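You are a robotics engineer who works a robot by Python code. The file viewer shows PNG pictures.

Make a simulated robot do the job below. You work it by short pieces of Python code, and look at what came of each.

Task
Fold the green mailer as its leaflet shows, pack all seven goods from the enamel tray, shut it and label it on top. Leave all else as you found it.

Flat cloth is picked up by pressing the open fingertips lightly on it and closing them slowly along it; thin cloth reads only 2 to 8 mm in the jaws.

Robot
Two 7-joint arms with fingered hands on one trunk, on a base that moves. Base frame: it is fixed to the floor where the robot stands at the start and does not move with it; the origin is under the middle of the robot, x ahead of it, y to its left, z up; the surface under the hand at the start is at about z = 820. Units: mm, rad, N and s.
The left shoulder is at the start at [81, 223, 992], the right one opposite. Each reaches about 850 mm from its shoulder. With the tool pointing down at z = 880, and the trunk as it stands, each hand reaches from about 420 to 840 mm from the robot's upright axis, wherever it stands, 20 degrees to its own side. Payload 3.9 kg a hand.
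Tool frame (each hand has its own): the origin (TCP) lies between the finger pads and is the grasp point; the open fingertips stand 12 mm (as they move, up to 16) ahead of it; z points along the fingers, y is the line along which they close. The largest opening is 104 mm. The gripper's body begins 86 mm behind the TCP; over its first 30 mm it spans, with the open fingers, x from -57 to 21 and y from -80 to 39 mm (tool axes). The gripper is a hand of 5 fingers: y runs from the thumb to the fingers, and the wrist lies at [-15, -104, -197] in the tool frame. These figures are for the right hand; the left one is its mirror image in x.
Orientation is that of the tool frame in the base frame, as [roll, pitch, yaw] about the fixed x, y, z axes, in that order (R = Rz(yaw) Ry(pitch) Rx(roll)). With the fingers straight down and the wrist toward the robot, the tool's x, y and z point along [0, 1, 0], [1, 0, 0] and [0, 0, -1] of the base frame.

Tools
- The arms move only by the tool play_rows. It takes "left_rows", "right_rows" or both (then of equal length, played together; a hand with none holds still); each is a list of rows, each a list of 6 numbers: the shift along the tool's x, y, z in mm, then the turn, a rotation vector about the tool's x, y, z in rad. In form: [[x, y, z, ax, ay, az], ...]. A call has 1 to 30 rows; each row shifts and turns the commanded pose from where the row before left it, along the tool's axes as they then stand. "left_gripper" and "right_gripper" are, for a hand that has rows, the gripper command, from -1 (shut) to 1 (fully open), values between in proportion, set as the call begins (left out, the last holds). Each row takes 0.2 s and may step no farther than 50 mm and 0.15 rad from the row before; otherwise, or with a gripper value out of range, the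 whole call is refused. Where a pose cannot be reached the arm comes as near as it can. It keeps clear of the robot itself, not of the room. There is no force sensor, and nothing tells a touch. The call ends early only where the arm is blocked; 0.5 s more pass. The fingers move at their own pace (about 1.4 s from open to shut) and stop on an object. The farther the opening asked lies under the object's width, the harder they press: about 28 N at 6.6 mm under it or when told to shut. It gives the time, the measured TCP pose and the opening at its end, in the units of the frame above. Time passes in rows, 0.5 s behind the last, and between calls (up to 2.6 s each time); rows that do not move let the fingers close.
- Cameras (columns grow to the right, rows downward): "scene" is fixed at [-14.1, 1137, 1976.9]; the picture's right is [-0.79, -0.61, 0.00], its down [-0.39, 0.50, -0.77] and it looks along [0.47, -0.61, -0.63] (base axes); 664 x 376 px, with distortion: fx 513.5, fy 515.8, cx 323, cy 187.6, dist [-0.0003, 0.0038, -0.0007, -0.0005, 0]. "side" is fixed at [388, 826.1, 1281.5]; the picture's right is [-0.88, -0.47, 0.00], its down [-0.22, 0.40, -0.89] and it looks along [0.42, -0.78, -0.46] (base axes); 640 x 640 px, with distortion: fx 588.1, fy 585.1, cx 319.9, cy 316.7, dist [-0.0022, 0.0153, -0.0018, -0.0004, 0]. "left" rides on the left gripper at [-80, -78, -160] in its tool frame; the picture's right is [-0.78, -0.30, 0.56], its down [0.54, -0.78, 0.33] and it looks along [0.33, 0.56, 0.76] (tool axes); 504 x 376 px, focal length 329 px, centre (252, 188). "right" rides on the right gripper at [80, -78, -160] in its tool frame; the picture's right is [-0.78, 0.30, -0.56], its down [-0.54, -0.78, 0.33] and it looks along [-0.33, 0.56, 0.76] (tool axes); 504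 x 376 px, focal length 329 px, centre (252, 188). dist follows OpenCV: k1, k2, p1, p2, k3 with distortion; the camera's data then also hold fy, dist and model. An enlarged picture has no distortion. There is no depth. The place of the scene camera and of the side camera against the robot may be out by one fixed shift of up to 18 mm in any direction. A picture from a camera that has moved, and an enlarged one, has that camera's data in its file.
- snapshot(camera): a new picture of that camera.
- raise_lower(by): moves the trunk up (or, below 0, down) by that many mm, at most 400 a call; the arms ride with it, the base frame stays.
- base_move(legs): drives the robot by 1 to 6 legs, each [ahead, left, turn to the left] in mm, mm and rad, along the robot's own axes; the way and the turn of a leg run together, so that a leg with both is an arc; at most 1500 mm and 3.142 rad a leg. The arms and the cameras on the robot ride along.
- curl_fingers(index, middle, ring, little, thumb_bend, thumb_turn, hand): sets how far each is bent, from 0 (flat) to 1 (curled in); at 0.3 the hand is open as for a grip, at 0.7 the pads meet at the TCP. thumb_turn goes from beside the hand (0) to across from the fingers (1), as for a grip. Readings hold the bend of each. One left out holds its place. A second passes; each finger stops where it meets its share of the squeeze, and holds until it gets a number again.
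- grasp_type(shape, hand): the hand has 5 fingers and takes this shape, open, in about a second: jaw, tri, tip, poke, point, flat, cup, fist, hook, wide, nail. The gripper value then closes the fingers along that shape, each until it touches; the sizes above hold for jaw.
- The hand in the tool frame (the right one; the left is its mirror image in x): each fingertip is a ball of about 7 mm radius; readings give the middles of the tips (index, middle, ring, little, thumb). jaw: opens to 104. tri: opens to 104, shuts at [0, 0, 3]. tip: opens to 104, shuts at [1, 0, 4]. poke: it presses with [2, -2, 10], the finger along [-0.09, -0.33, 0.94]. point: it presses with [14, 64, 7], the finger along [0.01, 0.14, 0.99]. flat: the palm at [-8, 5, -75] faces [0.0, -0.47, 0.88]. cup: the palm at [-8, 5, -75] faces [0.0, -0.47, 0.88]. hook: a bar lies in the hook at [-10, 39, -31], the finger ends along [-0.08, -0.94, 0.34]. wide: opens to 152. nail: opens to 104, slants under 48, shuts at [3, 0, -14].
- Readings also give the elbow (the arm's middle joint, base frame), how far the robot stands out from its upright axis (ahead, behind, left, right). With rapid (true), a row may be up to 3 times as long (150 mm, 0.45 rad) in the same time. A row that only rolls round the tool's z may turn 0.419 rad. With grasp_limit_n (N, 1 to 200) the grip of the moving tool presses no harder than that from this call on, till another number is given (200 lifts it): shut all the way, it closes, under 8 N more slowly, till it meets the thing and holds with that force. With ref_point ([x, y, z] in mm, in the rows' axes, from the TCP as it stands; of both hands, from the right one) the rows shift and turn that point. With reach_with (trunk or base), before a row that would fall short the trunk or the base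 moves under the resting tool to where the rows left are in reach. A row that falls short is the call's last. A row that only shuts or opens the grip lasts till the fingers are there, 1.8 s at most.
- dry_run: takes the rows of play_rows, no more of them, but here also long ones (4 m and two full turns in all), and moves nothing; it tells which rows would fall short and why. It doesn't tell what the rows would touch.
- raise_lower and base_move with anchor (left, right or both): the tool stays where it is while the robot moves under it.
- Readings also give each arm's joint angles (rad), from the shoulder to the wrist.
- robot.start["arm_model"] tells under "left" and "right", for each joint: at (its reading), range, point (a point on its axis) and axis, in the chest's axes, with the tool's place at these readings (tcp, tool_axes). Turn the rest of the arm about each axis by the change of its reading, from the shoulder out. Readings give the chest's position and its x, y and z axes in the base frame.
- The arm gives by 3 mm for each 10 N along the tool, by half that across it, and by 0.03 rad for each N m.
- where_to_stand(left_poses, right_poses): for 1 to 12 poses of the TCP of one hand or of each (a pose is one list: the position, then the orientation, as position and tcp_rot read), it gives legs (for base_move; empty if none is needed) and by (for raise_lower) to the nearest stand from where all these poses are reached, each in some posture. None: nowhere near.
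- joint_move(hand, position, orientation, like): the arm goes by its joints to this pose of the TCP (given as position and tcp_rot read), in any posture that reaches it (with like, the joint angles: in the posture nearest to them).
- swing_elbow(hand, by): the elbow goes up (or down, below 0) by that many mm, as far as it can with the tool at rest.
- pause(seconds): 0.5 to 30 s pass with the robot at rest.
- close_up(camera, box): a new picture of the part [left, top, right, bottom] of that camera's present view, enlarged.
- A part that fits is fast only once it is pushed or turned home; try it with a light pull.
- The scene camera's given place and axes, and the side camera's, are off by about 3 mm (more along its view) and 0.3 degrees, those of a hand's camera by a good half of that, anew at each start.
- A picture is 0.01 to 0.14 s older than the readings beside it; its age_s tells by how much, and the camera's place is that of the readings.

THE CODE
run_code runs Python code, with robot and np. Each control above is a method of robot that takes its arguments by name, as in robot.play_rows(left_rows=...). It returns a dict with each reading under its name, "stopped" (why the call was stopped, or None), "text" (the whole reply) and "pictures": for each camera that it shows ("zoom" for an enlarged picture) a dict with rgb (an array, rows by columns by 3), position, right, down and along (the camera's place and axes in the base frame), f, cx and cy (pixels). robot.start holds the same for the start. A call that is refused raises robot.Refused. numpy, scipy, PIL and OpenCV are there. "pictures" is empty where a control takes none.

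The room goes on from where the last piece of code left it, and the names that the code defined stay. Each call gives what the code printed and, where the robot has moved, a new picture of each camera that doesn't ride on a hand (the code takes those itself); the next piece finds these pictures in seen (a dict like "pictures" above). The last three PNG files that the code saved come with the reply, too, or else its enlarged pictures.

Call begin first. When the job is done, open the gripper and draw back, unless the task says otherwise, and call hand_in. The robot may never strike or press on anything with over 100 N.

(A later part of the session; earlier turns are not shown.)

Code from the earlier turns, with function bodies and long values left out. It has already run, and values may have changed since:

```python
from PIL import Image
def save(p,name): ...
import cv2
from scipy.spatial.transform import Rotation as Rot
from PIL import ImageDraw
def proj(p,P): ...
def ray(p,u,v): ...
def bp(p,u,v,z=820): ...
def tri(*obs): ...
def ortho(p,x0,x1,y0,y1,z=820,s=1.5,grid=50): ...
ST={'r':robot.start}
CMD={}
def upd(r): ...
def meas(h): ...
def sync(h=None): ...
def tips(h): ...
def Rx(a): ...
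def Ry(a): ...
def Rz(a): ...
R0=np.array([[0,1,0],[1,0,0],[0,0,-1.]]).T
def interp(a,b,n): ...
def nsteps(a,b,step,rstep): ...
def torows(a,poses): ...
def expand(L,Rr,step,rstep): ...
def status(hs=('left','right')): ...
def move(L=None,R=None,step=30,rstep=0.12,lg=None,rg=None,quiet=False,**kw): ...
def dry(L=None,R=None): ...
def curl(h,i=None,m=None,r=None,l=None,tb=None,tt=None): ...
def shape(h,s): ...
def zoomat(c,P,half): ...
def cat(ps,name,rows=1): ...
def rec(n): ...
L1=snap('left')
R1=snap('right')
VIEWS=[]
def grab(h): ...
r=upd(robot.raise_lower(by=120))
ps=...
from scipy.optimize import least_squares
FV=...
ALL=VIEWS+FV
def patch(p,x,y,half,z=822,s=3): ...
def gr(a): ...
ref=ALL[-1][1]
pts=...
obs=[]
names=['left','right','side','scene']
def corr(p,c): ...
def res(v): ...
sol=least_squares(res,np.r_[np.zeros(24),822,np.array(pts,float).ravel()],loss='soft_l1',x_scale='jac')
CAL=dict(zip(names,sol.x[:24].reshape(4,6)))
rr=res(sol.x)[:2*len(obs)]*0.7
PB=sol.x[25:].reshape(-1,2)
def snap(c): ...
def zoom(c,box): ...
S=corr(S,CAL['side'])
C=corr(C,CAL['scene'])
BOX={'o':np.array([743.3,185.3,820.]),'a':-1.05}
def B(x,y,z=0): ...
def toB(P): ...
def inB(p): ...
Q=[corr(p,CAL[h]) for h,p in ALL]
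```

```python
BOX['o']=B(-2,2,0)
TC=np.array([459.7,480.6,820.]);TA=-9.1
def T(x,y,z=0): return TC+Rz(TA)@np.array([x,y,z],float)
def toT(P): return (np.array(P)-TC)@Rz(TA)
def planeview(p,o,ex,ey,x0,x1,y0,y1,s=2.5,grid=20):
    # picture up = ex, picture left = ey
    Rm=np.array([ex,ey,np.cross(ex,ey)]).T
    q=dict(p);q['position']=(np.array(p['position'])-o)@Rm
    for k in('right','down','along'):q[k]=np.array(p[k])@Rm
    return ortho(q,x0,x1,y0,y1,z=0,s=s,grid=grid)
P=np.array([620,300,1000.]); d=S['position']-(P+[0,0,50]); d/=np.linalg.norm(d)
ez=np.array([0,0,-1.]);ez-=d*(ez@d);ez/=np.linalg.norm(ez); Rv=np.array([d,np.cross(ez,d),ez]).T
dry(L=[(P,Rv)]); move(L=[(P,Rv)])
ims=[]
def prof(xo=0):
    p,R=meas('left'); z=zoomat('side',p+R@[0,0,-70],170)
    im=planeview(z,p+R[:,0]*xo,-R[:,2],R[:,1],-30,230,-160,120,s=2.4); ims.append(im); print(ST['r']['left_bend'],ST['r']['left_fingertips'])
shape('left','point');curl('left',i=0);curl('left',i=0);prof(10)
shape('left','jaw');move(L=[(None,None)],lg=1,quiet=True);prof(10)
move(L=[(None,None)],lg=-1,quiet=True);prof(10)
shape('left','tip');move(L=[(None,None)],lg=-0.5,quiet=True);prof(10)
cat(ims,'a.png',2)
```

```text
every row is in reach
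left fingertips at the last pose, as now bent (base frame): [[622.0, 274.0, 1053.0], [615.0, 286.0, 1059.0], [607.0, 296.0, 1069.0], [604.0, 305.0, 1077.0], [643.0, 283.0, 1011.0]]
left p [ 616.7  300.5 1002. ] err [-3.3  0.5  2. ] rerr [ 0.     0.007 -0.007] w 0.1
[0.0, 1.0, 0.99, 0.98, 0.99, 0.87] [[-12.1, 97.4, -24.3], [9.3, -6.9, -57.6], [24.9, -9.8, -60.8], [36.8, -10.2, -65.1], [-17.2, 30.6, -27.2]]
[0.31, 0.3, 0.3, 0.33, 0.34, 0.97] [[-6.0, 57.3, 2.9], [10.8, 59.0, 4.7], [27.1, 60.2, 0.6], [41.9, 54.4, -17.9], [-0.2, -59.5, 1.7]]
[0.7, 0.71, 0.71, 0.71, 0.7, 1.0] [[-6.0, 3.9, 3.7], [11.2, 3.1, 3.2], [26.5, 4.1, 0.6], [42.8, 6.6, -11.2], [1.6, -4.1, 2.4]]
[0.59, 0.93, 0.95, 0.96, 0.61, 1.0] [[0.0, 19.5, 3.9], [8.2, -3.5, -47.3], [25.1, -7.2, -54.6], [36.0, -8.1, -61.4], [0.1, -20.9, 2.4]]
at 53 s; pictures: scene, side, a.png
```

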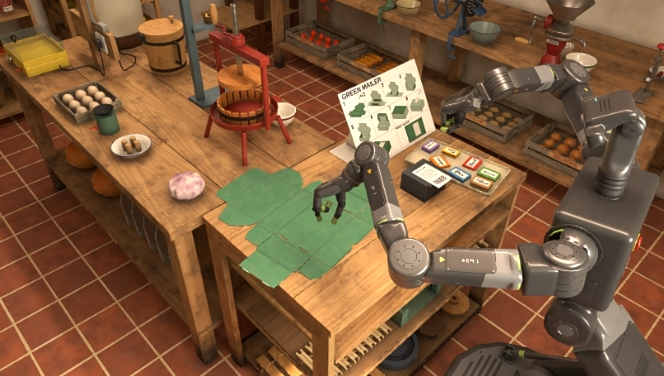

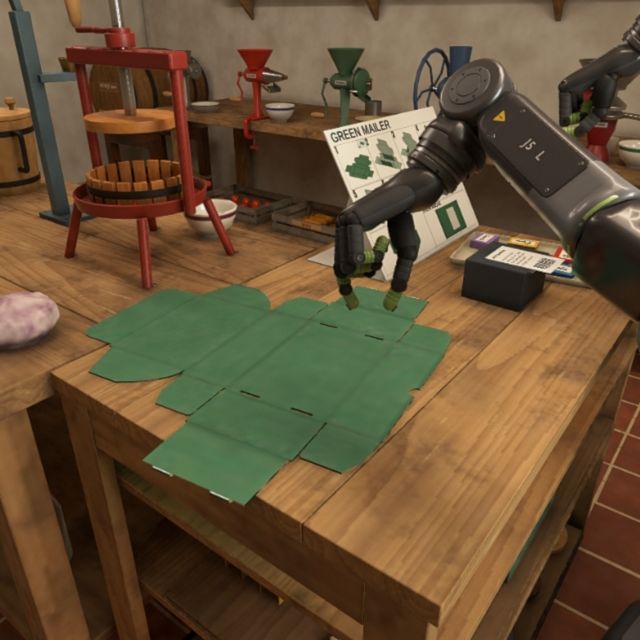

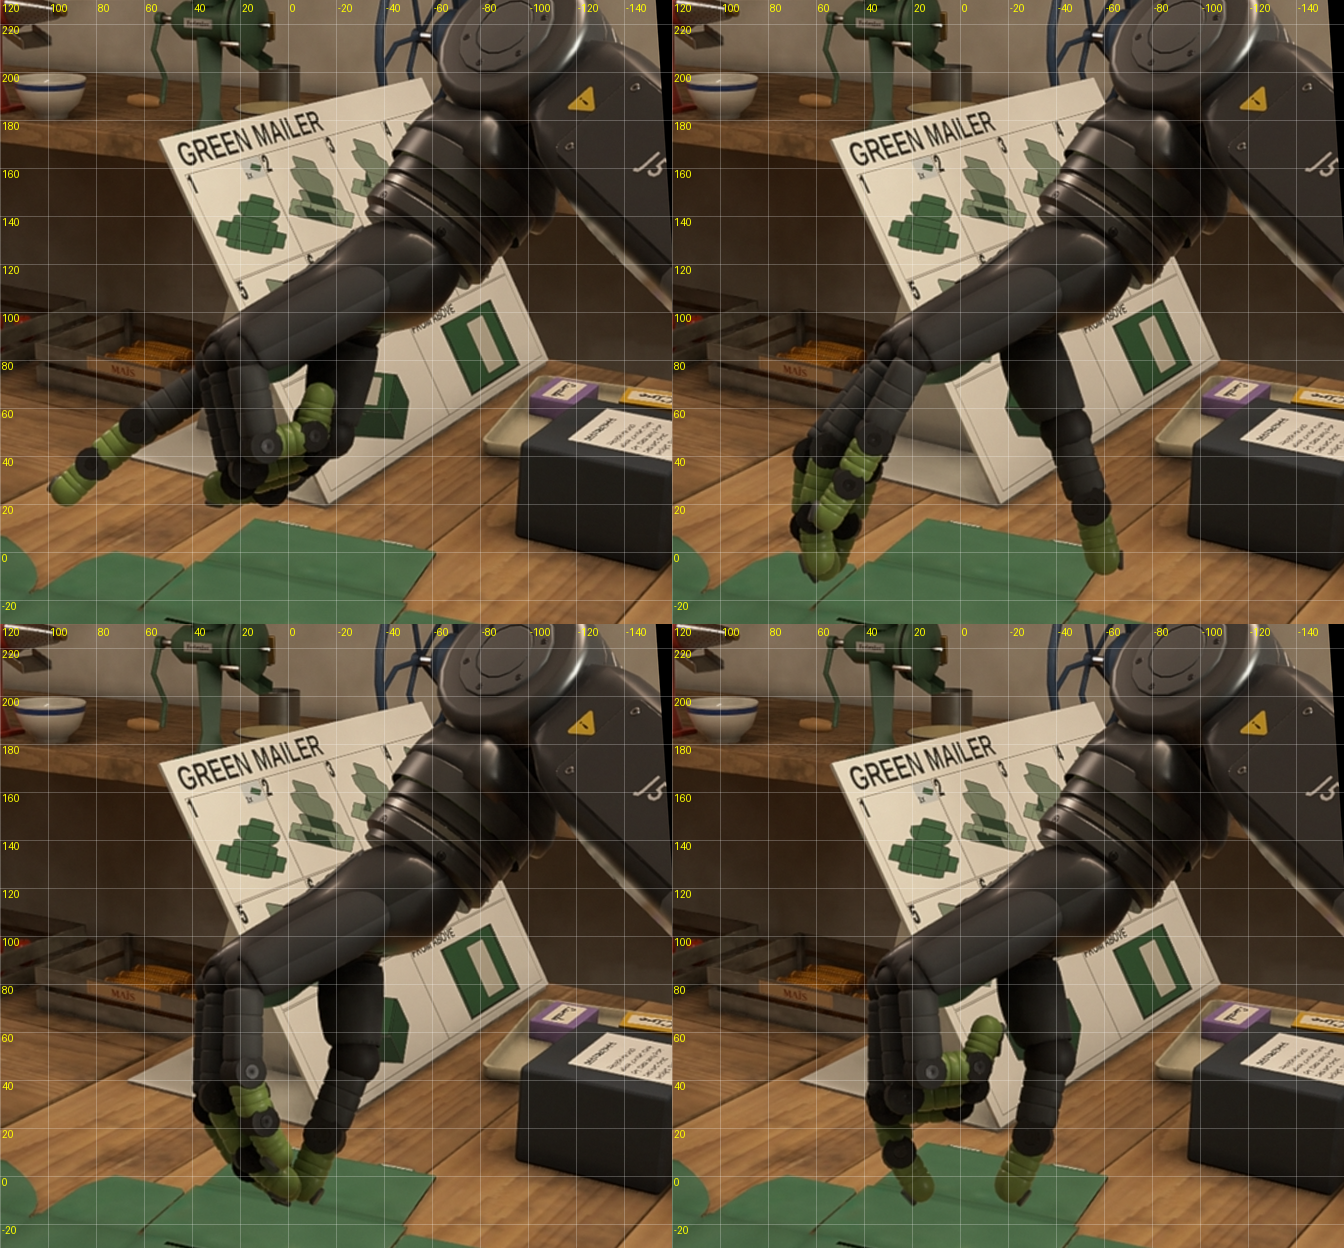

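```python
ANG=dict(fw=0,bw=0,efl=0,efr=0,ebl=0,ebr=0,ol=0,orr=0,sl=0,sr=0,il=0,ir=0,lid=0,dl=0,dr=0,tuck=0)
def H(R=np.eye(3),t=(0,0,0)):
    M=np.eye(4);M[:3,:3]=R;M[:3,3]=t;return M
def hinge(t,dirdeg,a): return H(Rz(dirdeg),t)@H(Ry(-a))   # local x outward, folds up (toward +z, the inner face)
def rect(L,w): return [(0,-w),(L,-w),(L,w),(0,w)]
def frames(A=None,box=None):
    A=dict(ANG,**(A or {}));box=box or BOX
    F={};F['base']=H(Rz(box['a']),box['o']+[0,0,1])
    F['fw']=F['base']@hinge((-77,0,0),180,A['fw']);F['bw']=F['base']@hinge((77,0,0),0,A['bw'])
    F['efl']=F['fw']@hinge((0,-114.5,0),-90,A['efl']);F['efr']=F['fw']@hinge((0,114.5,0),90,A['efr'])
    F['ebl']=F['bw']@hinge((0,114.5,0),90,A['ebl']);F['ebr']=F['bw']@hinge((0,-114.5,0),-90,A['ebr'])
    F['ol']=F['base']@hinge((0,118,0),90,A['ol']);F['orr']=F['base']@hinge((0,-118,0),-90,A['orr'])
    F['sl']=F['ol']@hinge((78,0,0),0,A['sl']);F['sr']=F['orr']@hinge((78,0,0),0,A['sr'])
    F['il']=F['sl']@hinge((6,0,0),0,A['il']);F['ir']=F['sr']@hinge((6,0,0),0,A['ir'])
    F['lid']=F['bw']@hinge((77.5,0,0),0,A['lid']);F['tuck']=F['lid']@hinge((149.5,0,0),0,A['tuck'])
    F['dl']=F['lid']@hinge((0,107,0),90,A['dl']);F['dr']=F['lid']@hinge((0,-107,0),-90,A['dr'])
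    return F
ear=[(0,2),(69,2),(72.5,5),(72.5,59),(47,72),(0,75)];dust=[(0,1),(12,3),(25,10),(42,25),(56,45),(68,65),(68,118),(0,143)]
neg=lambda P:[(a,-b) for a,b in P]
inner=[(0,-74),(76.5,-71),(76.5,71),(0,74)]
POLY=dict(base=[(-77,-118),(77,-118),(77,118),(-77,118)],fw=rect(77,114.5),bw=rect(77.5,114.5),efl=ear,efr=neg(ear),ebl=neg(ear),ebr=ear,ol=rect(78,78),orr=rect(78,78),sl=rect(6,76),sr=rect(6,76),il=inner,ir=inner,lid=rect(149.5,107),tuck=[(0,-102),(55,-102),(67,-96),(72,-85),(72,85),(67,96),(55,102),(0,102)],dl=neg(dust),dr=dust)
def PP(k,x,y,z=0,A=None): return (frames(A)[k]@[x,y,z,1])[:3]
def overlay(p,A=None,extra=None,col=(255,255,0)):
    im=Image.fromarray(p['rgb']).copy();d=ImageDraw.Draw(im);F=frames(A)
    for k,P in POLY.items():
        W=np.array([(F[k]@[a,b,0,1])[:3] for a,b in P+P[:1]])
        if ((W-p['position'])@p['along']).min()<20: continue
        d.line([tuple(u) for u in proj(p,W)],fill=col)
    for s in(1,-1):
        for t in(1,-1): d.line([tuple(u) for u in proj(p,[B(25*t,111.5*s,1.5),B(56*t,111.5*s,1.5)])],fill=(255,0,0))
    if extra is not None:
        for u,v in proj(p,extra): d.ellipse([u-3,v-3,u+3,v+3],outline=(0,255,255))
    return im
def chain(P,r):
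    out=[]
    for i in range(len(P)-1):
        a,b=np.array(P[i],float),np.array(P[i+1],float);n=int(np.linalg.norm(b-a)/5)+1
        r0,r1=(r,r) if np.isscalar(r) else (r[i],r[i+1])
        out+=[np.r_[a+(b-a)*t,r0+(r1-r0)*t] for t in np.linspace(0,1,n+1)]
    return np.array(out)
def handmodel(kind,h,w=104):
    D={}
    D['palm']=np.vstack([chain([(x,24-max(0,x-25)*.4,-81),(x*.7+5,-45,-110)],[11,16]) for x in(-5,11,27,41)])
    D['wrist']=chain([(15,-50,-122),(15,-64,-141),(15,-85,-172),(15,-92,-212)],[22,34,36,42])
    D['cam']=chain([(-80,-78,-160),(-60,-85,-175),(-10,-85,-172)],[20,14,12])
    fist=np.vstack([chain([(11,29,-80),(11,28,-33),(10,0,-35),(9,-7,-58)],8),chain([(27,25,-80),(26,23,-36),(25,-2,-38),(25,-10,-61)],8),chain([(41,18,-80),(40,12,-44),(38,-8,-46),(37,-10,-65)],8)])
    if kind=='ptr':
        D['index']=chain([(-5,27,-77),(-8,64,-52),(-10,84,-37),(-12,96.5,-24.3)],[9,8,7.5,7]);D['fist']=fist
        D['thumb']=chain([(-5,-25,-88),(-8,-18,-48),(-15,10,-27),(-17,30,-27)],[15,10,8,7.5])
    else:
        y=w/2+7;t=(y-4)/55
        D['thumb']=chain([(0,-25,-88),(0,-27-5*t,-55),(0,-16-38*t,-16-4*t),(0,-y,2.4)],[15,11,8.5,7.5])
        f=lambda x,m,dz,dy:chain([(x,m,-79),(x,m+5+25*t+dy,-32-8*t+dz*.6),(x,18+44*t+dy,-9-4*t+dz),(x,y,3.5+dz)],[9,8,7.5,7])
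        D['index']=f(-6 if kind=='jaw' else -1,27,0,0)
        D['fist']=np.vstack([f(11,29,0.5,0),f(27,25,-3,0),f(42,18,-18,-6)]) if kind=='jaw' else fist
    if h=='right': D={k:v*[-1,1,1,1] for k,v in D.items()}
    return D
def polydist(Q,P):
    P=np.array(P,float);q=Q[:,:2];E=np.roll(P,-1,0)-P
    rel=q[:,None]-P[None];t=np.clip((rel*E).sum(2)/(E*E).sum(1),0,1);d=np.linalg.norm(rel-t[...,None]*E,axis=2).min(1)
    cr=E[None,:,0]*rel[...,1]-E[None,:,1]*rel[...,0];ins=(cr>=0).all(1)|(cr<=0).all(1);d[ins]=0
    return np.hypot(d,Q[:,2])
OBST={}
def clear(h,pose,kind='ptr',A=None,w=104,thr=8,show=True):
    F=frames(A);out=[]
    for n,Sx in handmodel(kind,h,w).items():
        W=pose[0]+Sx[:,:3]@pose[1].T
        for k,P in POLY.items():
            out.append(((polydist((W-F[k][:3,3])@F[k][:3,:3],P)-Sx[:,3]-1).min(),n,k))
        for k,(o,a,lo,hi) in dict(table=(TC,TA,(0,-990,-120),(614,0,0)),**OBST).items():
            t=(W-o)@Rz(a);e=np.maximum(np.array(lo)-t,t-np.array(hi));dd=np.where(e.max(1)>0,np.linalg.norm(np.maximum(e,0),axis=1),e.max(1))
            out.append(((dd-Sx[:,3]).min(),n,k))
    out=sorted(o for o in out if o[0]<thr)
    if show: print('   ',h,[(round(a),b,c) for a,b,c in out])
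    return out
def hh(h1,p1,k1,h2,p2,k2,w1=104,w2=104):
    a=np.vstack(list(handmodel(k1,h1,w1).values()));b=np.vstack(list(handmodel(k2,h2,w2).values()))
    A_=p1[0]+a[:,:3]@p1[1].T;B_=p2[0]+b[:,:3]@p2[1].T
    return round(float((np.linalg.norm(A_[:,None]-B_[None],axis=2)-a[:,3:]-b[:,3]).min()))
FT=np.array([0,.8,.6]);NT=np.array([0,.6,-.8])
def ptrR(f,n):
    f=np.array(f,float);f/=np.linalg.norm(f);n=np.array(n,float);n-=f*(n@f);n/=np.linalg.norm(n)
    return np.array([f,n,np.cross(f,n)]).T@np.array([FT,NT,np.cross(FT,NT)])
TIP={'left':np.array([-12,96.5,-24.3]),'right':np.array([12,96.5,-24.3])}
def ptr(h,P,R): return (np.array(P,float)-R@TIP[h],R)
def mkptr(h):
    shape(h,'point');curl(h,i=0);curl(h,i=0);TIP[h]=np.array(ST['r'][h+'_fingertips'][0]);print(h,TIP[h],ST['r'][h+'_bend'])
overlay(Q[10]).save('a.png')
shape('left','jaw')
print(robot.where_to_stand(left_poses=[[*B(20,0,10),np.pi,0,np.pi/2],[*T(77,-90,10),np.pi,0,np.pi/2-.16]])['text'])
```

```text
legs: [[75.0, 0.0, 0.0]]
by: -100.0
at 55 s; pictures: scene, side, a.png
```

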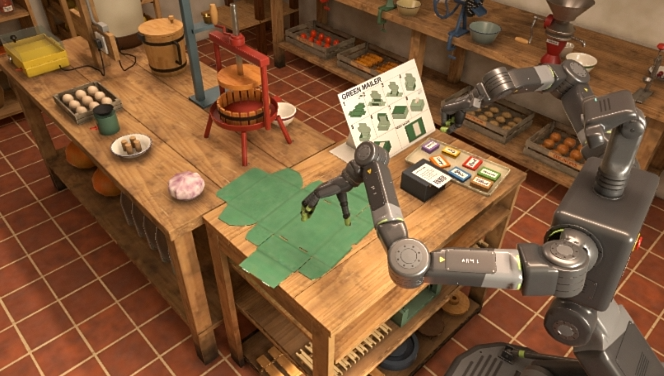

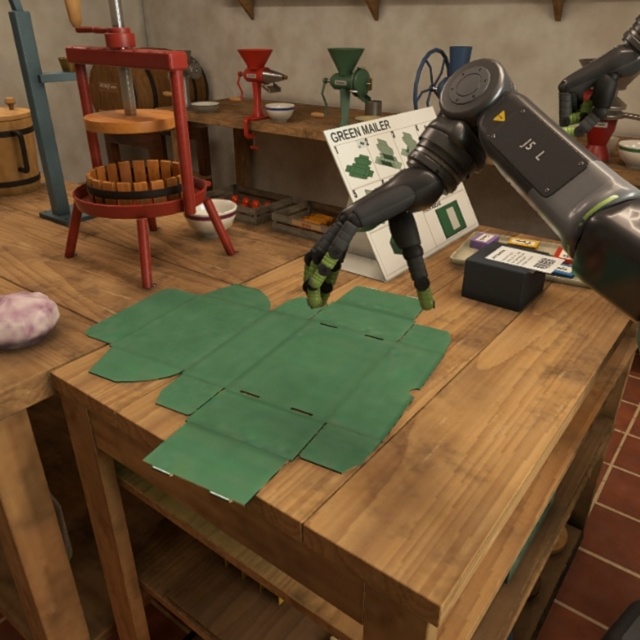

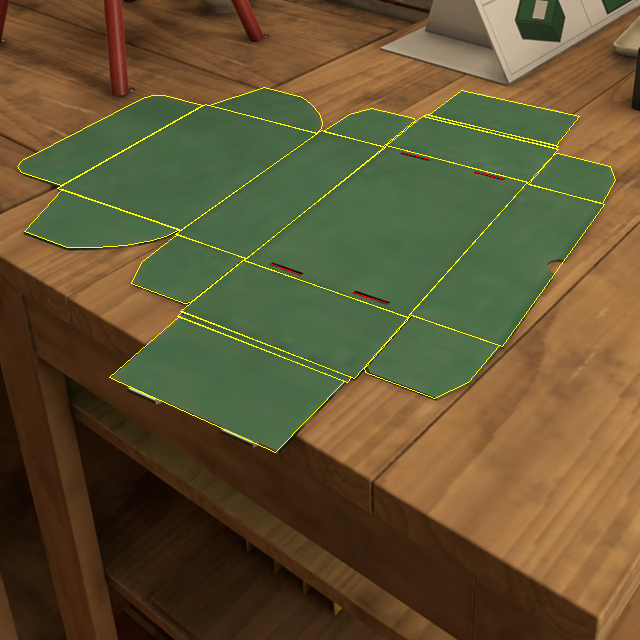

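```python
move(L=[([480,250,1050],R0)],R=[([500,-120,1080],R0)])
r=upd(robot.base_move(legs=[[40,380,0],[0,0,-0.159]]));sync();print(r['stopped'],r['robot x, y, heading'],toT([*r['robot x, y, heading'][:2],0]))
r=upd(robot.raise_lower(by=-60));sync();print(r['text'])
shape('right','jaw')
```

```text
left p [ 476.7  251.6 1047.8] err [-3.3  1.6 -2.2] rerr [ 0.002  0.003 -0.001] w 102.4
right p [ 499.  -120.5 1081.8] err [-1.  -0.5  1.8] rerr [0.007 0.001 0.   ] w 0.2
None [39.4, 372.0, -0.167] [-397.83405687 -173.70697508 -820.        ]
t: 61.0
left_position: [549.3, 541.7, 989.4]
left_tcp_rot: [3.138, 0.0, 1.403]
left_gripper_width: 102.4
left_shape: jaw
left_bend: [0.32, 0.3, 0.3, 0.3, 0.3, 0.97]
left_fingertips: [[-6.0, 56.0, 4.4], [10.1, 58.8, 3.9], [27.9, 59.8, 0.8], [42.7, 56.8, -19.2], [0.2, -59.7, 1.7]]
left_joint angles: [1.288, 0.853, -0.539, 2.126, 1.052, -1.936, 0.82]
left_elbow: [376.6, 787.1, 982.4]
right_position: [513.8, 171.5, 1022.9]
right_tcp_rot: [-3.141, -0.007, 1.406]
right_gripper_width: 0.2
right_shape: fist
right_bend: [1.0, 1.0, 1.0, 1.0, 0.85, 0.85]
right_fingertips: [[4.9, -5.4, -57.3], [-10.7, -7.3, -58.0], [-25.0, -9.8, -63.1], [-36.8, -10.2, -67.1], [19.9, 17.5, -19.2]]
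right_joint angles: [1.941, 0.679, -1.302, 1.962, -1.88, 1.679, -1.918]
right_elbow: [278.3, -89.7, 1126.5]
trunk travel left (down, up): [-185.0, 206.0]
robot x, y, heading: [39.6, 372.0, -0.167]
stands out: [552.0, 420.0, 543.0, 484.0]
chest position: [56.2, 371.4, 1067.5]
chest axes: [[0.9747, -0.1627, -0.1531], [0.1645, 0.9864, -0.0004], [0.1511, -0.0248, 0.9882]]
at 62 s; pictures: scene, side
```

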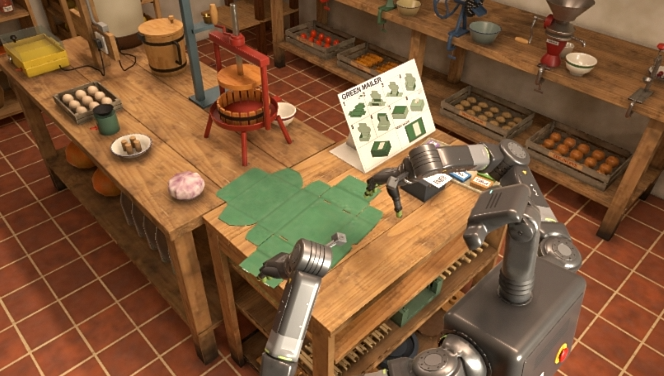

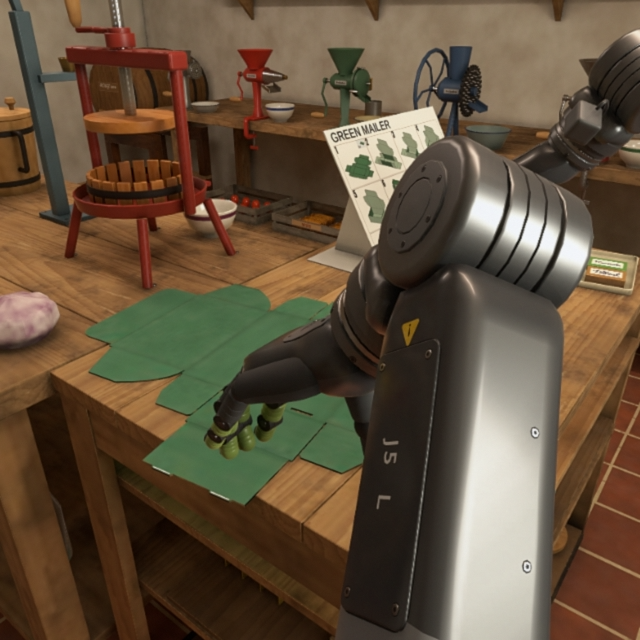

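```python
RT=Rz(TA)
mkptr('left')
Rp=RT@ptrR([1,-0.1,-0.35],[0,0,1])
pl=ptr('left',T(130,330,30),Rp)
dry(L=[ptr('left',T(130,300,160),Rp),pl])
Rr=Rz(-1)@R0
dry(R=[(B(20,0,60),Rr),(B(20,0,10),Rr),(T(77,-90,10),RT@R0)])
move(L=[ptr('left',T(130,300,160),Rp),pl])
move(R=[(B(20,0,120),Rr),(B(20,0,25),Rr)],rg=0.5)
print(tips('right').round(1),ST['r']['left_elbow'],ST['r']['left_joint angles'])
```

```text
left [-12.3  97.4 -25.4] [0.0, 1.0, 0.99, 0.99, 0.99, 0.86]
every row is in reach
left fingertips at the last pose, as now bent (base frame): [[642.0, 788.0, 849.0], [542.0, 837.0, 848.0], [542.0, 851.0, 852.0], [544.0, 865.0, 855.0], [578.0, 797.0, 829.0]]
every row is in reach
right fingertips at the last pose, as now bent (base frame): [[581.0, 377.0, 825.0], [578.0, 360.0, 824.0], [575.0, 344.0, 827.0], [569.0, 330.0, 846.0], [463.0, 390.0, 826.0]]
left p [561.9 820.9 796.1] err [ 0.8  1.4 -0.1] rerr [0.002 0.009 0.001] w 51.2
right p [763.3 188.6 844.6] err [ 2.   1.6 -0.4] rerr [ 0.001  0.001 -0.004] w 77.5
[[809.8 193.6 840.1]
 [809.7 176.4 841. ]
 [808.6 160.9 843.7]
 [810.6 144.5 857.9]
 [715.8 189.5 842.2]] [148.7, 909.6, 1100.6] [0.991, 1.794, -1.33, 1.824, 1.934, -0.129, -0.358]
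at 73 s; pictures: scene, side
```

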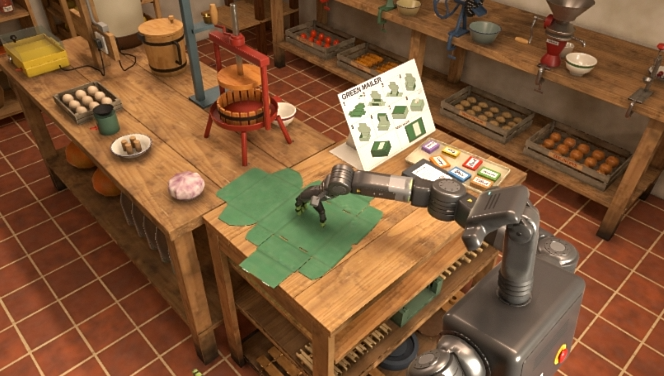

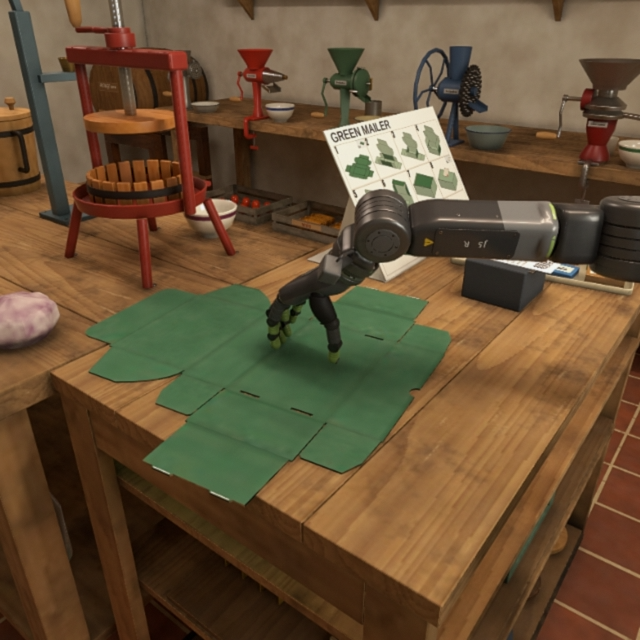

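```python
Rr=Rz(-1)@Ry(-1)@R0
for z in (17,14,12,10,8):
    move(R=[(B(18,0,z),Rr)],quiet=True); print(z,(meas('right')[0]-CMD['right'][0]).round(1),tips('right')[:,2].round(1),ST['r']['right_bend'])
save(zoomat('side',B(20,0,20),90),'a.png')
```

```text
17 [ 0.2  0.9 -0.6] [832.8 833.8 836.6 850.9 833. ] [0.4, 0.4, 0.4, 0.4, 0.41, 0.99]
14 [1.3 0.1 1. ] [831.4 832.4 835.2 849.5 830.4] [0.4, 0.4, 0.4, 0.4, 0.41, 0.99]
12 [1.5 0.6 3. ] [831.3 832.2 835.  849.2 830.8] [0.4, 0.4, 0.4, 0.4, 0.39, 0.99]
10 [-1.7  0.6  5. ] [830.9 832.8 834.8 849.  830.4] [0.44, 0.42, 0.4, 0.4, 0.4, 0.99]
8 [0.9 1.1 5.6] [829.7 830.4 833.5 847.7 830. ] [0.4, 0.4, 0.4, 0.4, 0.42, 0.99]
at 76 s; pictures: scene, side, a.png
```

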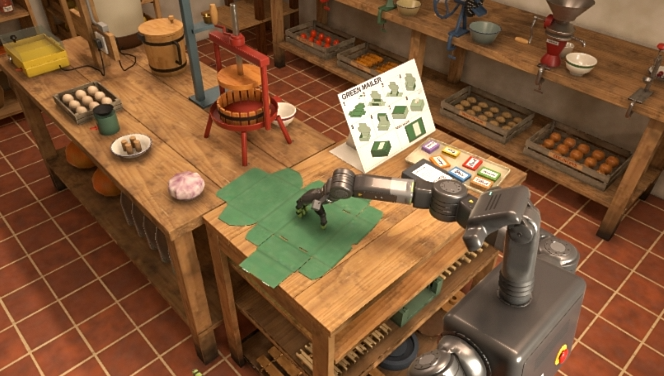

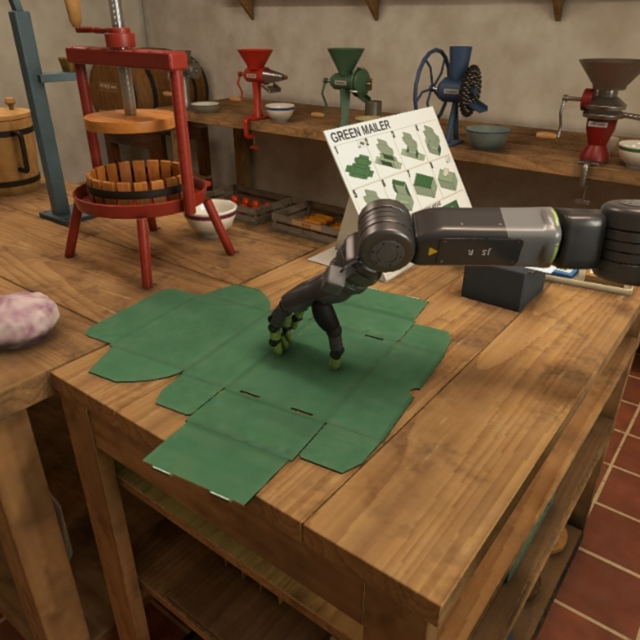

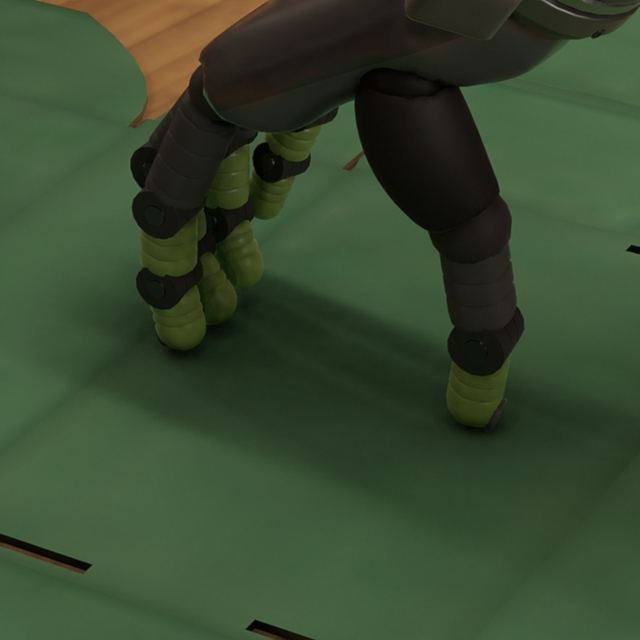

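```python
p0=B(18,0,11.5);p1=T(75,-90,11.5)
Ra=Rz(-1)@Ry(-1)@R0;Rb=Rz(TA)@Ry(-1)@R0
way=interp((p0,Ra),(p1,Rb),4)
move(R=[(p0,Ra),way[0]],step=10)
def look(name='a.png',A=None,c=None,half=330,cams=('side','scene'),ov=True):
    c=B(60,0,30) if c is None else c
    ims=[]
    for k in cams:
        z=zoomat(k,c,half if k=='side' else half*.75) if k in('side','scene') else snap(k)
        LAST[k]=z; ims.append(overlay(z,A) if ov else z['rgb'])
    cat(ims,name)
LAST={}
def boxfromhand(h,off):
    p,R=meas(h);a=np.degrees(np.arctan2(R[1,1],R[0,1]));o=p-Rz(a)@[off[0],off[1],0];o[2]=820;BOX['o']=o;BOX['a']=a
boxfromhand('right',(19,1));look()
```

```text
right p [700.9 234.6 835.1] err [ 1.5 -0.6  3.6] rerr [-0.    -0.002 -0.002] w 76.4
at 78 s; pictures: scene, side, a.png
```

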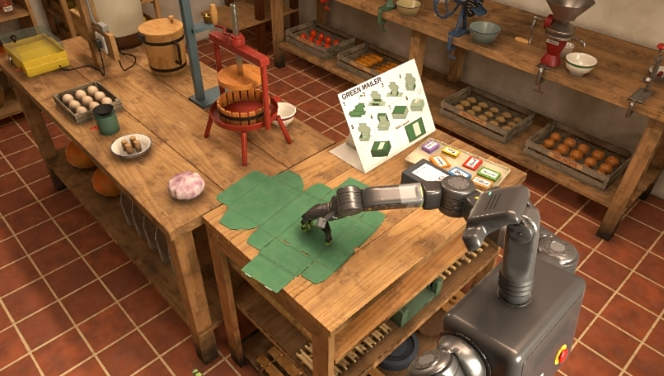

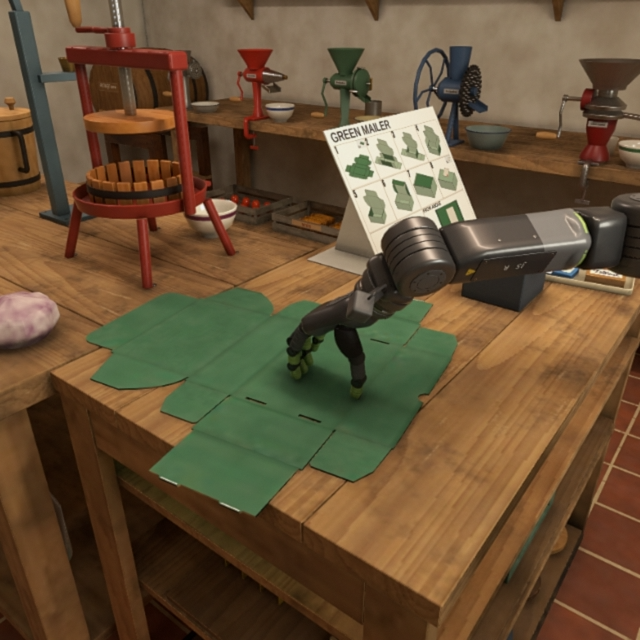

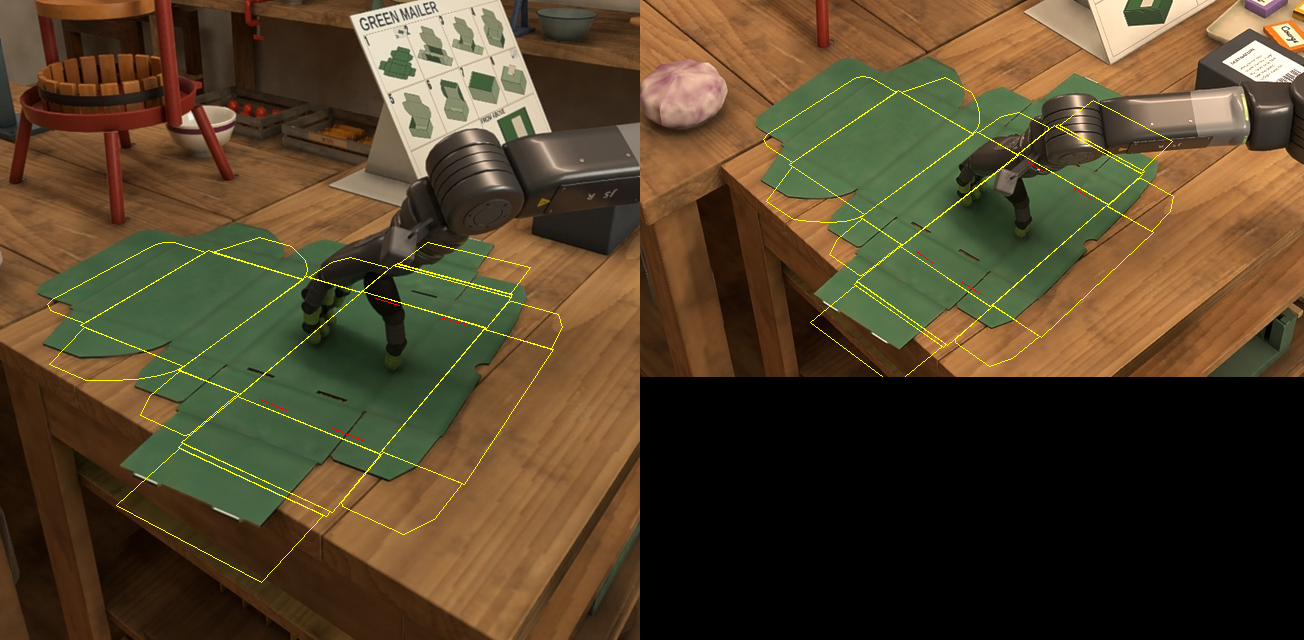

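```python
from scipy.optimize import minimize
def gmask(p):
    a=cv2.GaussianBlur(p['rgb'],(3,3),0).astype(np.float32)+1;r,g,b=a[...,0],a[...,1],a[...,2]
    green=(g>r*1.12)&(b>g*0.42)&(g>b*1.1)&(g>25); bg=(r>g*1.1)&(r>b*1.45)&(r>70)|((r>150)&(r>=g))
    return green.astype(np.float32)-bg.astype(np.float32)
def fit(ps,keys=(),pose=True,start=None,show=True):
    Ms=[gmask(p) for p in ps]
    def unpack(v):
        box={'o':BOX['o']+([v[0],v[1],0] if pose else 0),'a':BOX['a']+(v[2]*.3 if pose else 0)}
        A={k:ANG[k]+v[i+(3 if pose else 0)] for i,k in enumerate(keys)};return box,A
    def cost(v):
        box,A=unpack(v);F=frames(A,box);c=0
        for p,M in zip(ps,Ms):
            im=np.zeros(M.shape,np.uint8)
            for k,P in POLY.items():
                W=np.c_[np.array(P),np.zeros(len(P)),np.ones(len(P))]@F[k].T
                if ((W[:,:3]-p['position'])@p['along']).min()<20: continue
                cv2.fillPoly(im,[np.round(proj(p,W[:,:3])*16).astype(np.int32)],255,cv2.LINE_AA,4)
            c-=float((im*M).sum())/255
        return c
    n=len(keys)+(3 if pose else 0);v=np.zeros(n)
    for s in(15,5,2):
        v=minimize(cost,v,method='Nelder-Mead',options=dict(initial_simplex=np.vstack([v,v+np.eye(n)*s]),xatol=.1,fatol=1,maxfev=150*n)).x
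    box,A=unpack(v);BOX.update(box);ANG.update(A)
    if show: print('box',BOX['o'].round(1),round(BOX['a'],1),'T',toT(BOX['o']).round(1),{k:round(float(ANG[k]),1) for k in keys})
fit([LAST['side'],LAST['scene']])
move(R=[(CMD['right'][0]+[0,0,25],None)])
move(R=[(None,None)],rg=1)
shape('right','wide');print(ST['r']['right_fingertips'],ST['r']['right_bend'])
look()
save(zoomat('side',CMD['right'][0]+[0,0,20],110),'b.png')
```

```text
box [727.8 194.7 820. ] 0.0 T [ 309.9 -239.9    0. ] {}
right p [699.3 235.8 852.5] err [-0.1  0.6 -4. ] rerr [ 0.     0.001 -0.002] w 77.5
right p [699.7 236.  852. ] err [ 0.3  0.8 -4.5] rerr [ 0.     0.001 -0.002] w 96.7
[[5.6, 80.7, -14.1], [-11.3, 80.3, -11.3], [-28.2, 79.1, -14.2], [-44.7, 72.8, -33.1], [-0.5, -83.6, -14.9]] [0.15, 0.18, 0.16, 0.06, 0.0, 1.0]
at 81 s; pictures: scene, side, a.png, b.png
```

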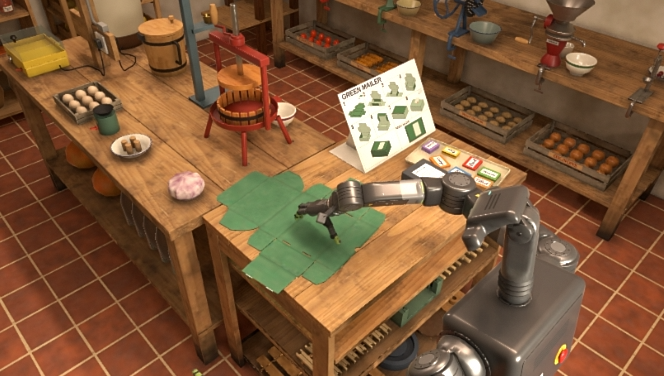

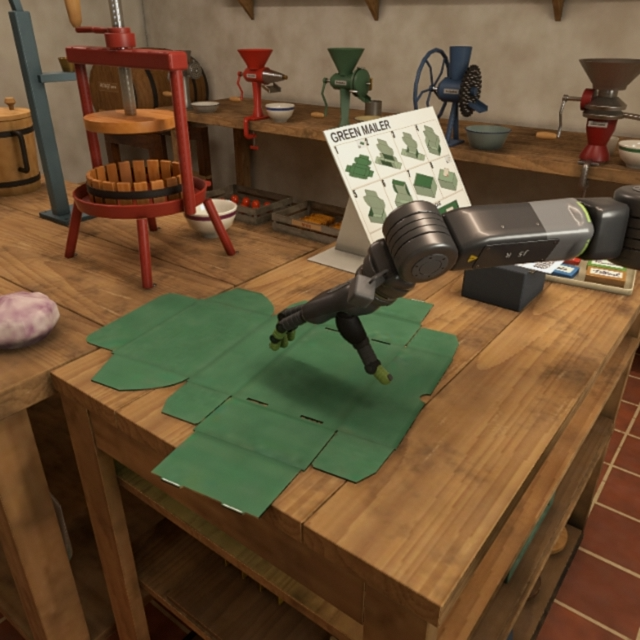

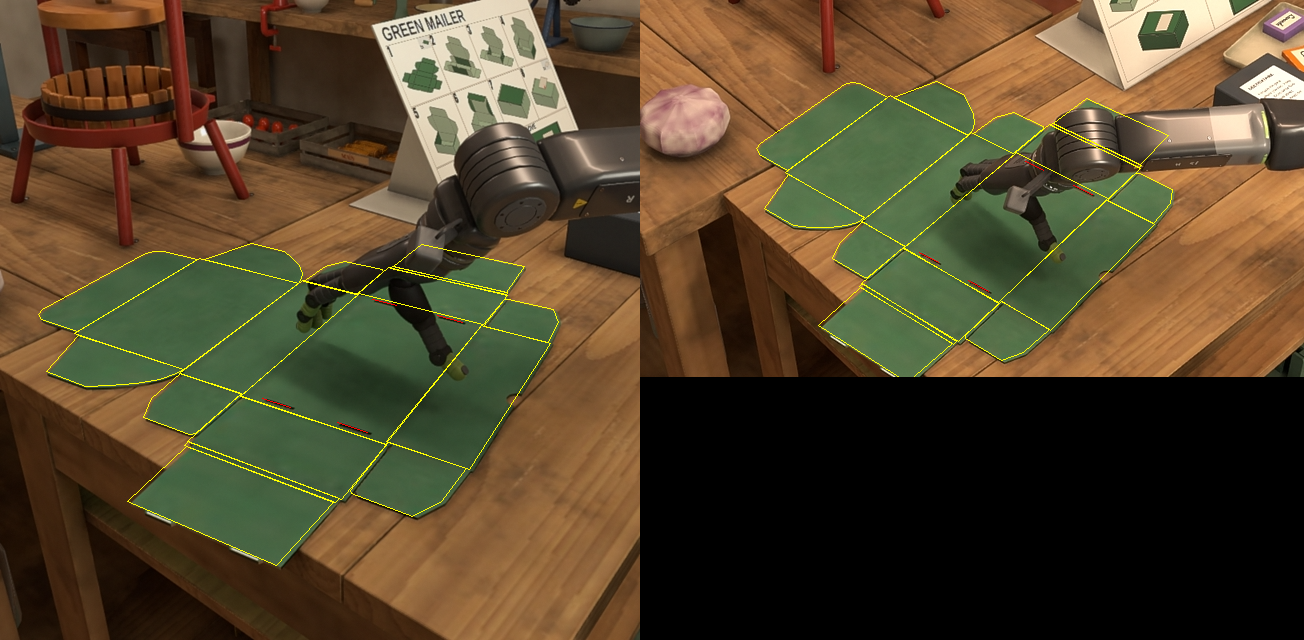

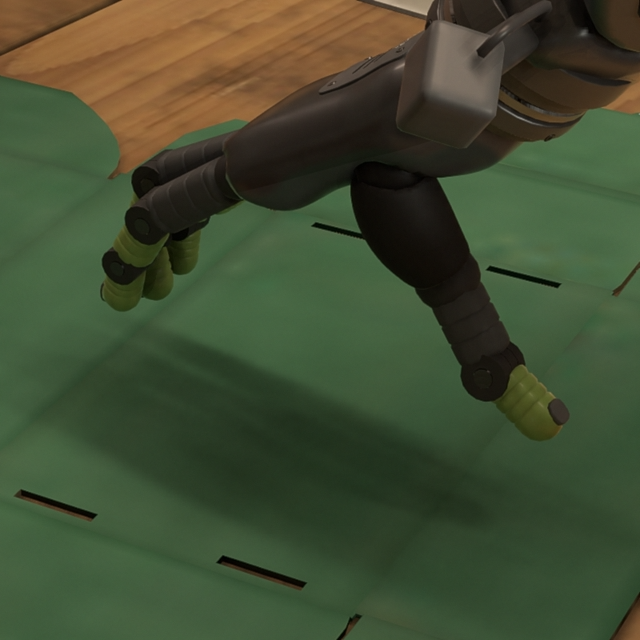

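```python
def settle(hs=('left','right'),n=1,quiet=False):
    if isinstance(hs,str):hs=(hs,)
    for _ in range(n):
        tg={h:CMD[h] for h in hs}
        for h in hs: sync(h)
        move(L=[tg['left']] if 'left' in hs else None,R=[tg['right']] if 'right' in hs else None,quiet=True)
    if not quiet: status(hs)
Ra=Rz(BOX['a'])@Ry(-0.7)@R0
move(R=[(B(45,0,15),Ra)]);settle('right');print(tips('right')[:,2].round(1))
for z in (0,-3,-6):
    move(R=[(B(45,0,z),Ra)],quiet=True); print(z,(meas('right')[0]-CMD['right'][0]).round(1),tips('right')[:,2].round(1),ST['r']['right_bend'])
```

```text
right p [773.1 198.  834.3] err [ 0.3  3.3 -0.7] rerr [0.003 0.002 0.002] w 152.1
right p [773.4 193.6 835.2] err [ 0.6 -1.1  0.2] rerr [-0.005 -0.004 -0.007] w 152.1
[851.4 850.6 853.4 875.4 848.2]
0 [ 0.7 -1.3 -0.4] [835.8 835.  837.8 859.8 832.6] [0.15, 0.16, 0.12, 0.0, 0.0, 1.0]
-3 [ 1.2 -3.3 -1. ] [832.2 831.4 834.2 856.2 829.5] [0.15, 0.16, 0.12, 0.0, 0.0, 1.0]
-6 [ 1.  -1.9  0. ] [830.2 829.5 832.2 854.2 828.8] [0.15, 0.16, 0.12, 0.0, 0.0, 1.0]
at 85 s; pictures: scene, side
```

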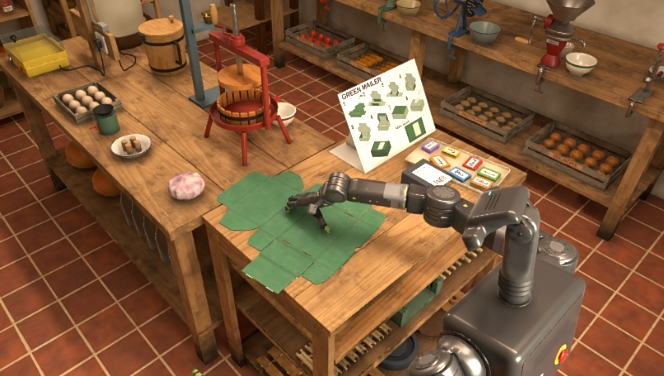

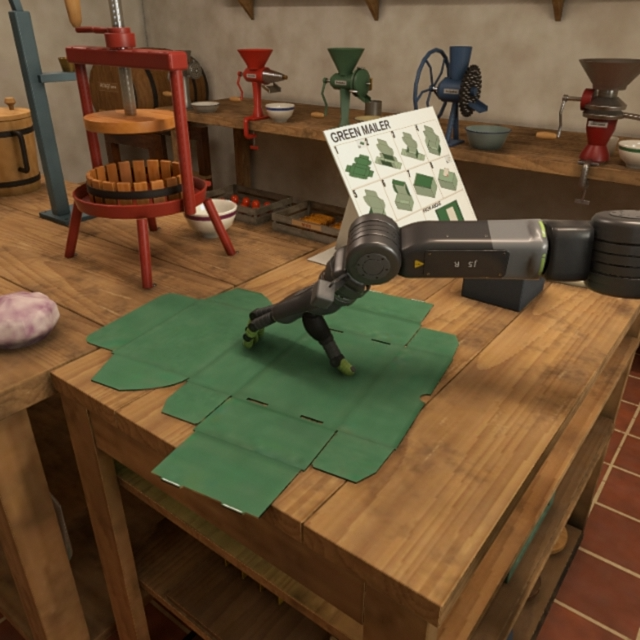

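```python
p0=B(45,0,-9.5);p1=T(57+45,-90,-9.5)
Rb=Rz(TA)@Ry(-0.7)@R0
way=interp((p0,Ra),(p1,Rb),3)
move(R=[(p0,Ra)]);print(tips('right')[:,2].round(1))
move(R=[way[0]],step=10);print(tips('right')[:,2].round(1),ST['r']['right_bend'])
boxfromhand('right',(45,-1));print(BOX);look();fit([LAST['side'],LAST['scene']])
```

```text
right p [773.9 192.7 813.7] err [ 1.1 -2.   3.2] rerr [-0.004 -0.005 -0.007] w 152.1
[830.  829.3 832.  853.9 828.4]
right p [699.5 251.8 814.9] err [ 2.2 -3.2  4.4] rerr [-0.003 -0.006  0.003] w 152.0
[831.3 830.2 833.3 855.2 828.4] [0.15, 0.16, 0.12, 0.0, 0.0, 1.0]
{'o': array([654.60537629, 255.03616474, 820.        ]), 'a': np.float64(-2.8499231553531668)}
box [711.3 205.3 820. ] -0.7 T [ 291.9 -232.     0. ] {}
at 88 s; pictures: scene, side, a.png
```

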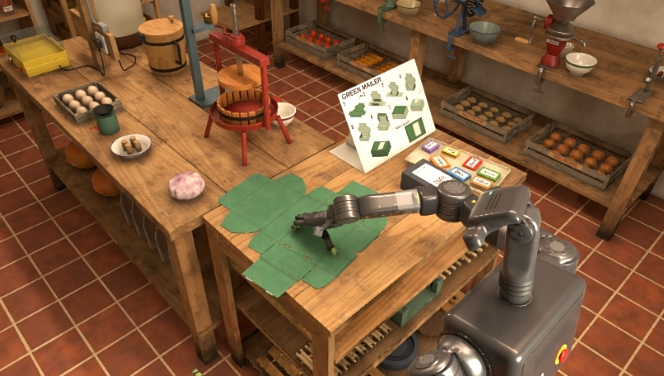

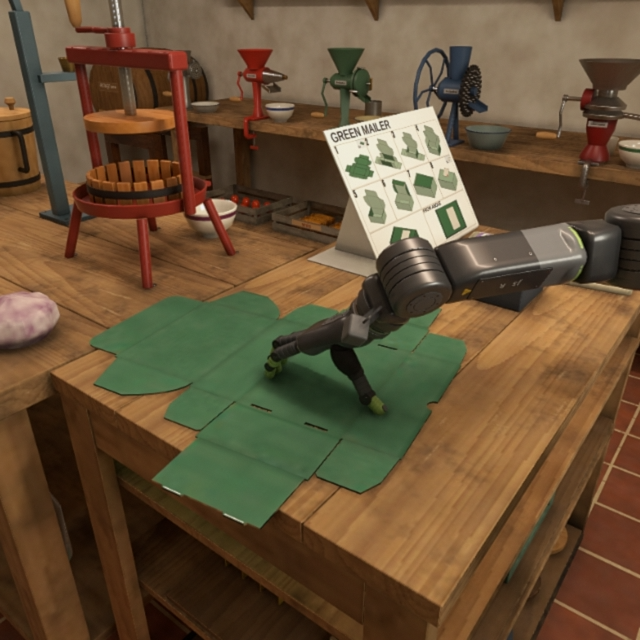

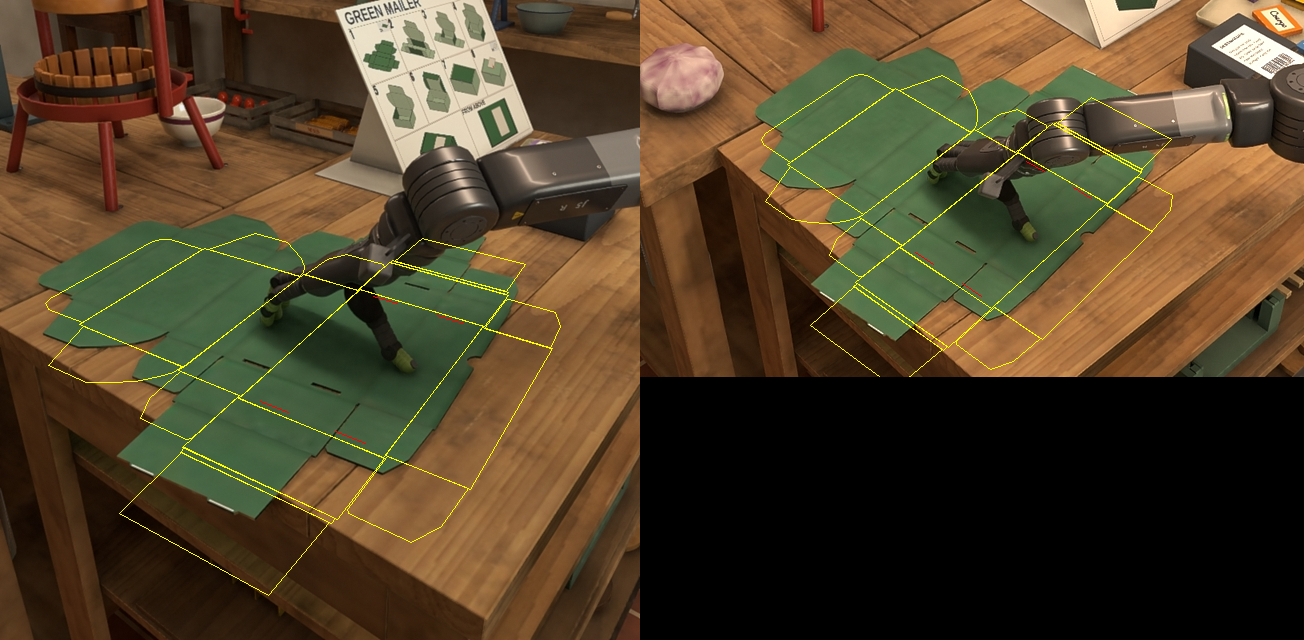

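```python
move(R=[(CMD['right'][0]+[0,0,40],None),(T(150,-400,220),RT@R0)])
mkptr('right')
def Rzy(z,y):
    z=np.array(z,float);z/=np.linalg.norm(z);y=np.array(y,float);y-=z*(y@z);y/=np.linalg.norm(y);return np.array([np.cross(y,z),y,z]).T
look();fit([LAST['side'],LAST['scene']])
shape('left','tri');move(L=[(None,None)],lg=0)
print(ST['r']['left_fingertips'])
Rg=Rz(BOX['a'])@Rzy([0.4,-0.92,0],[0,0,1]);Pg=B(0,260,1)
pre=(Pg-Rg[:,2]*70,Rg)
dry(L=[pre,(Pg,Rg),(T(57,170,1),Rz(TA-BOX['a'])@Rg)])
clear('left',(Pg,Rg),'jaw',w=50,thr=15);clear('left',(Pg,Rg),'jaw',w=2,thr=15)
print(toT(meas('left')[0]),toT(pre[0]))
```

```text
right p [ 542.5   62.4 1041.1] err [-2.   0.5  1.1] rerr [-0.007 -0.004  0.001] w 152.0
right [ 12.1 100.  -26.5] [0.0, 1.0, 0.99, 1.0, 0.99, 0.87]
box [711.3 205.4 820. ] -0.7 T [ 292.  -231.9    0. ] {}
left p [562.3 821.6 795.5] err [ 1.2  2.1 -0.7] rerr [0.003 0.008 0.001] w 51.1
[[-8.1, 33.0, 4.3], [9.7, 33.5, 4.5], [25.2, -7.2, -54.2], [37.0, -8.0, -60.9], [-0.1, -32.5, 2.9]]
left hand would fall short: row 1, 2, 3 (row 1: joint 3, 5 at its end (1 is at the shoulder); short by 245.0 mm and 1.169 rad; another posture of the arm reaches the last pose; with reach_with the robot looks for a place from which the rows are in reach)
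left fingertips at the last pose, as now bent (base frame): [[538.0, 635.0, 853.0], [554.0, 639.0, 853.0], [555.0, 701.0, 813.0], [565.0, 709.0, 812.0], [545.0, 638.0, 787.0]]
    left []
    left [(0, 'thumb', 'il'), (0, 'fist', 'il'), (0, 'index', 'il'), (14, 'index', 'table')]
[ 47.37675564 352.9351258  -24.5       ] [216.96078419  84.70944332   1.        ]
at 98 s; pictures: scene, side, a.png
```

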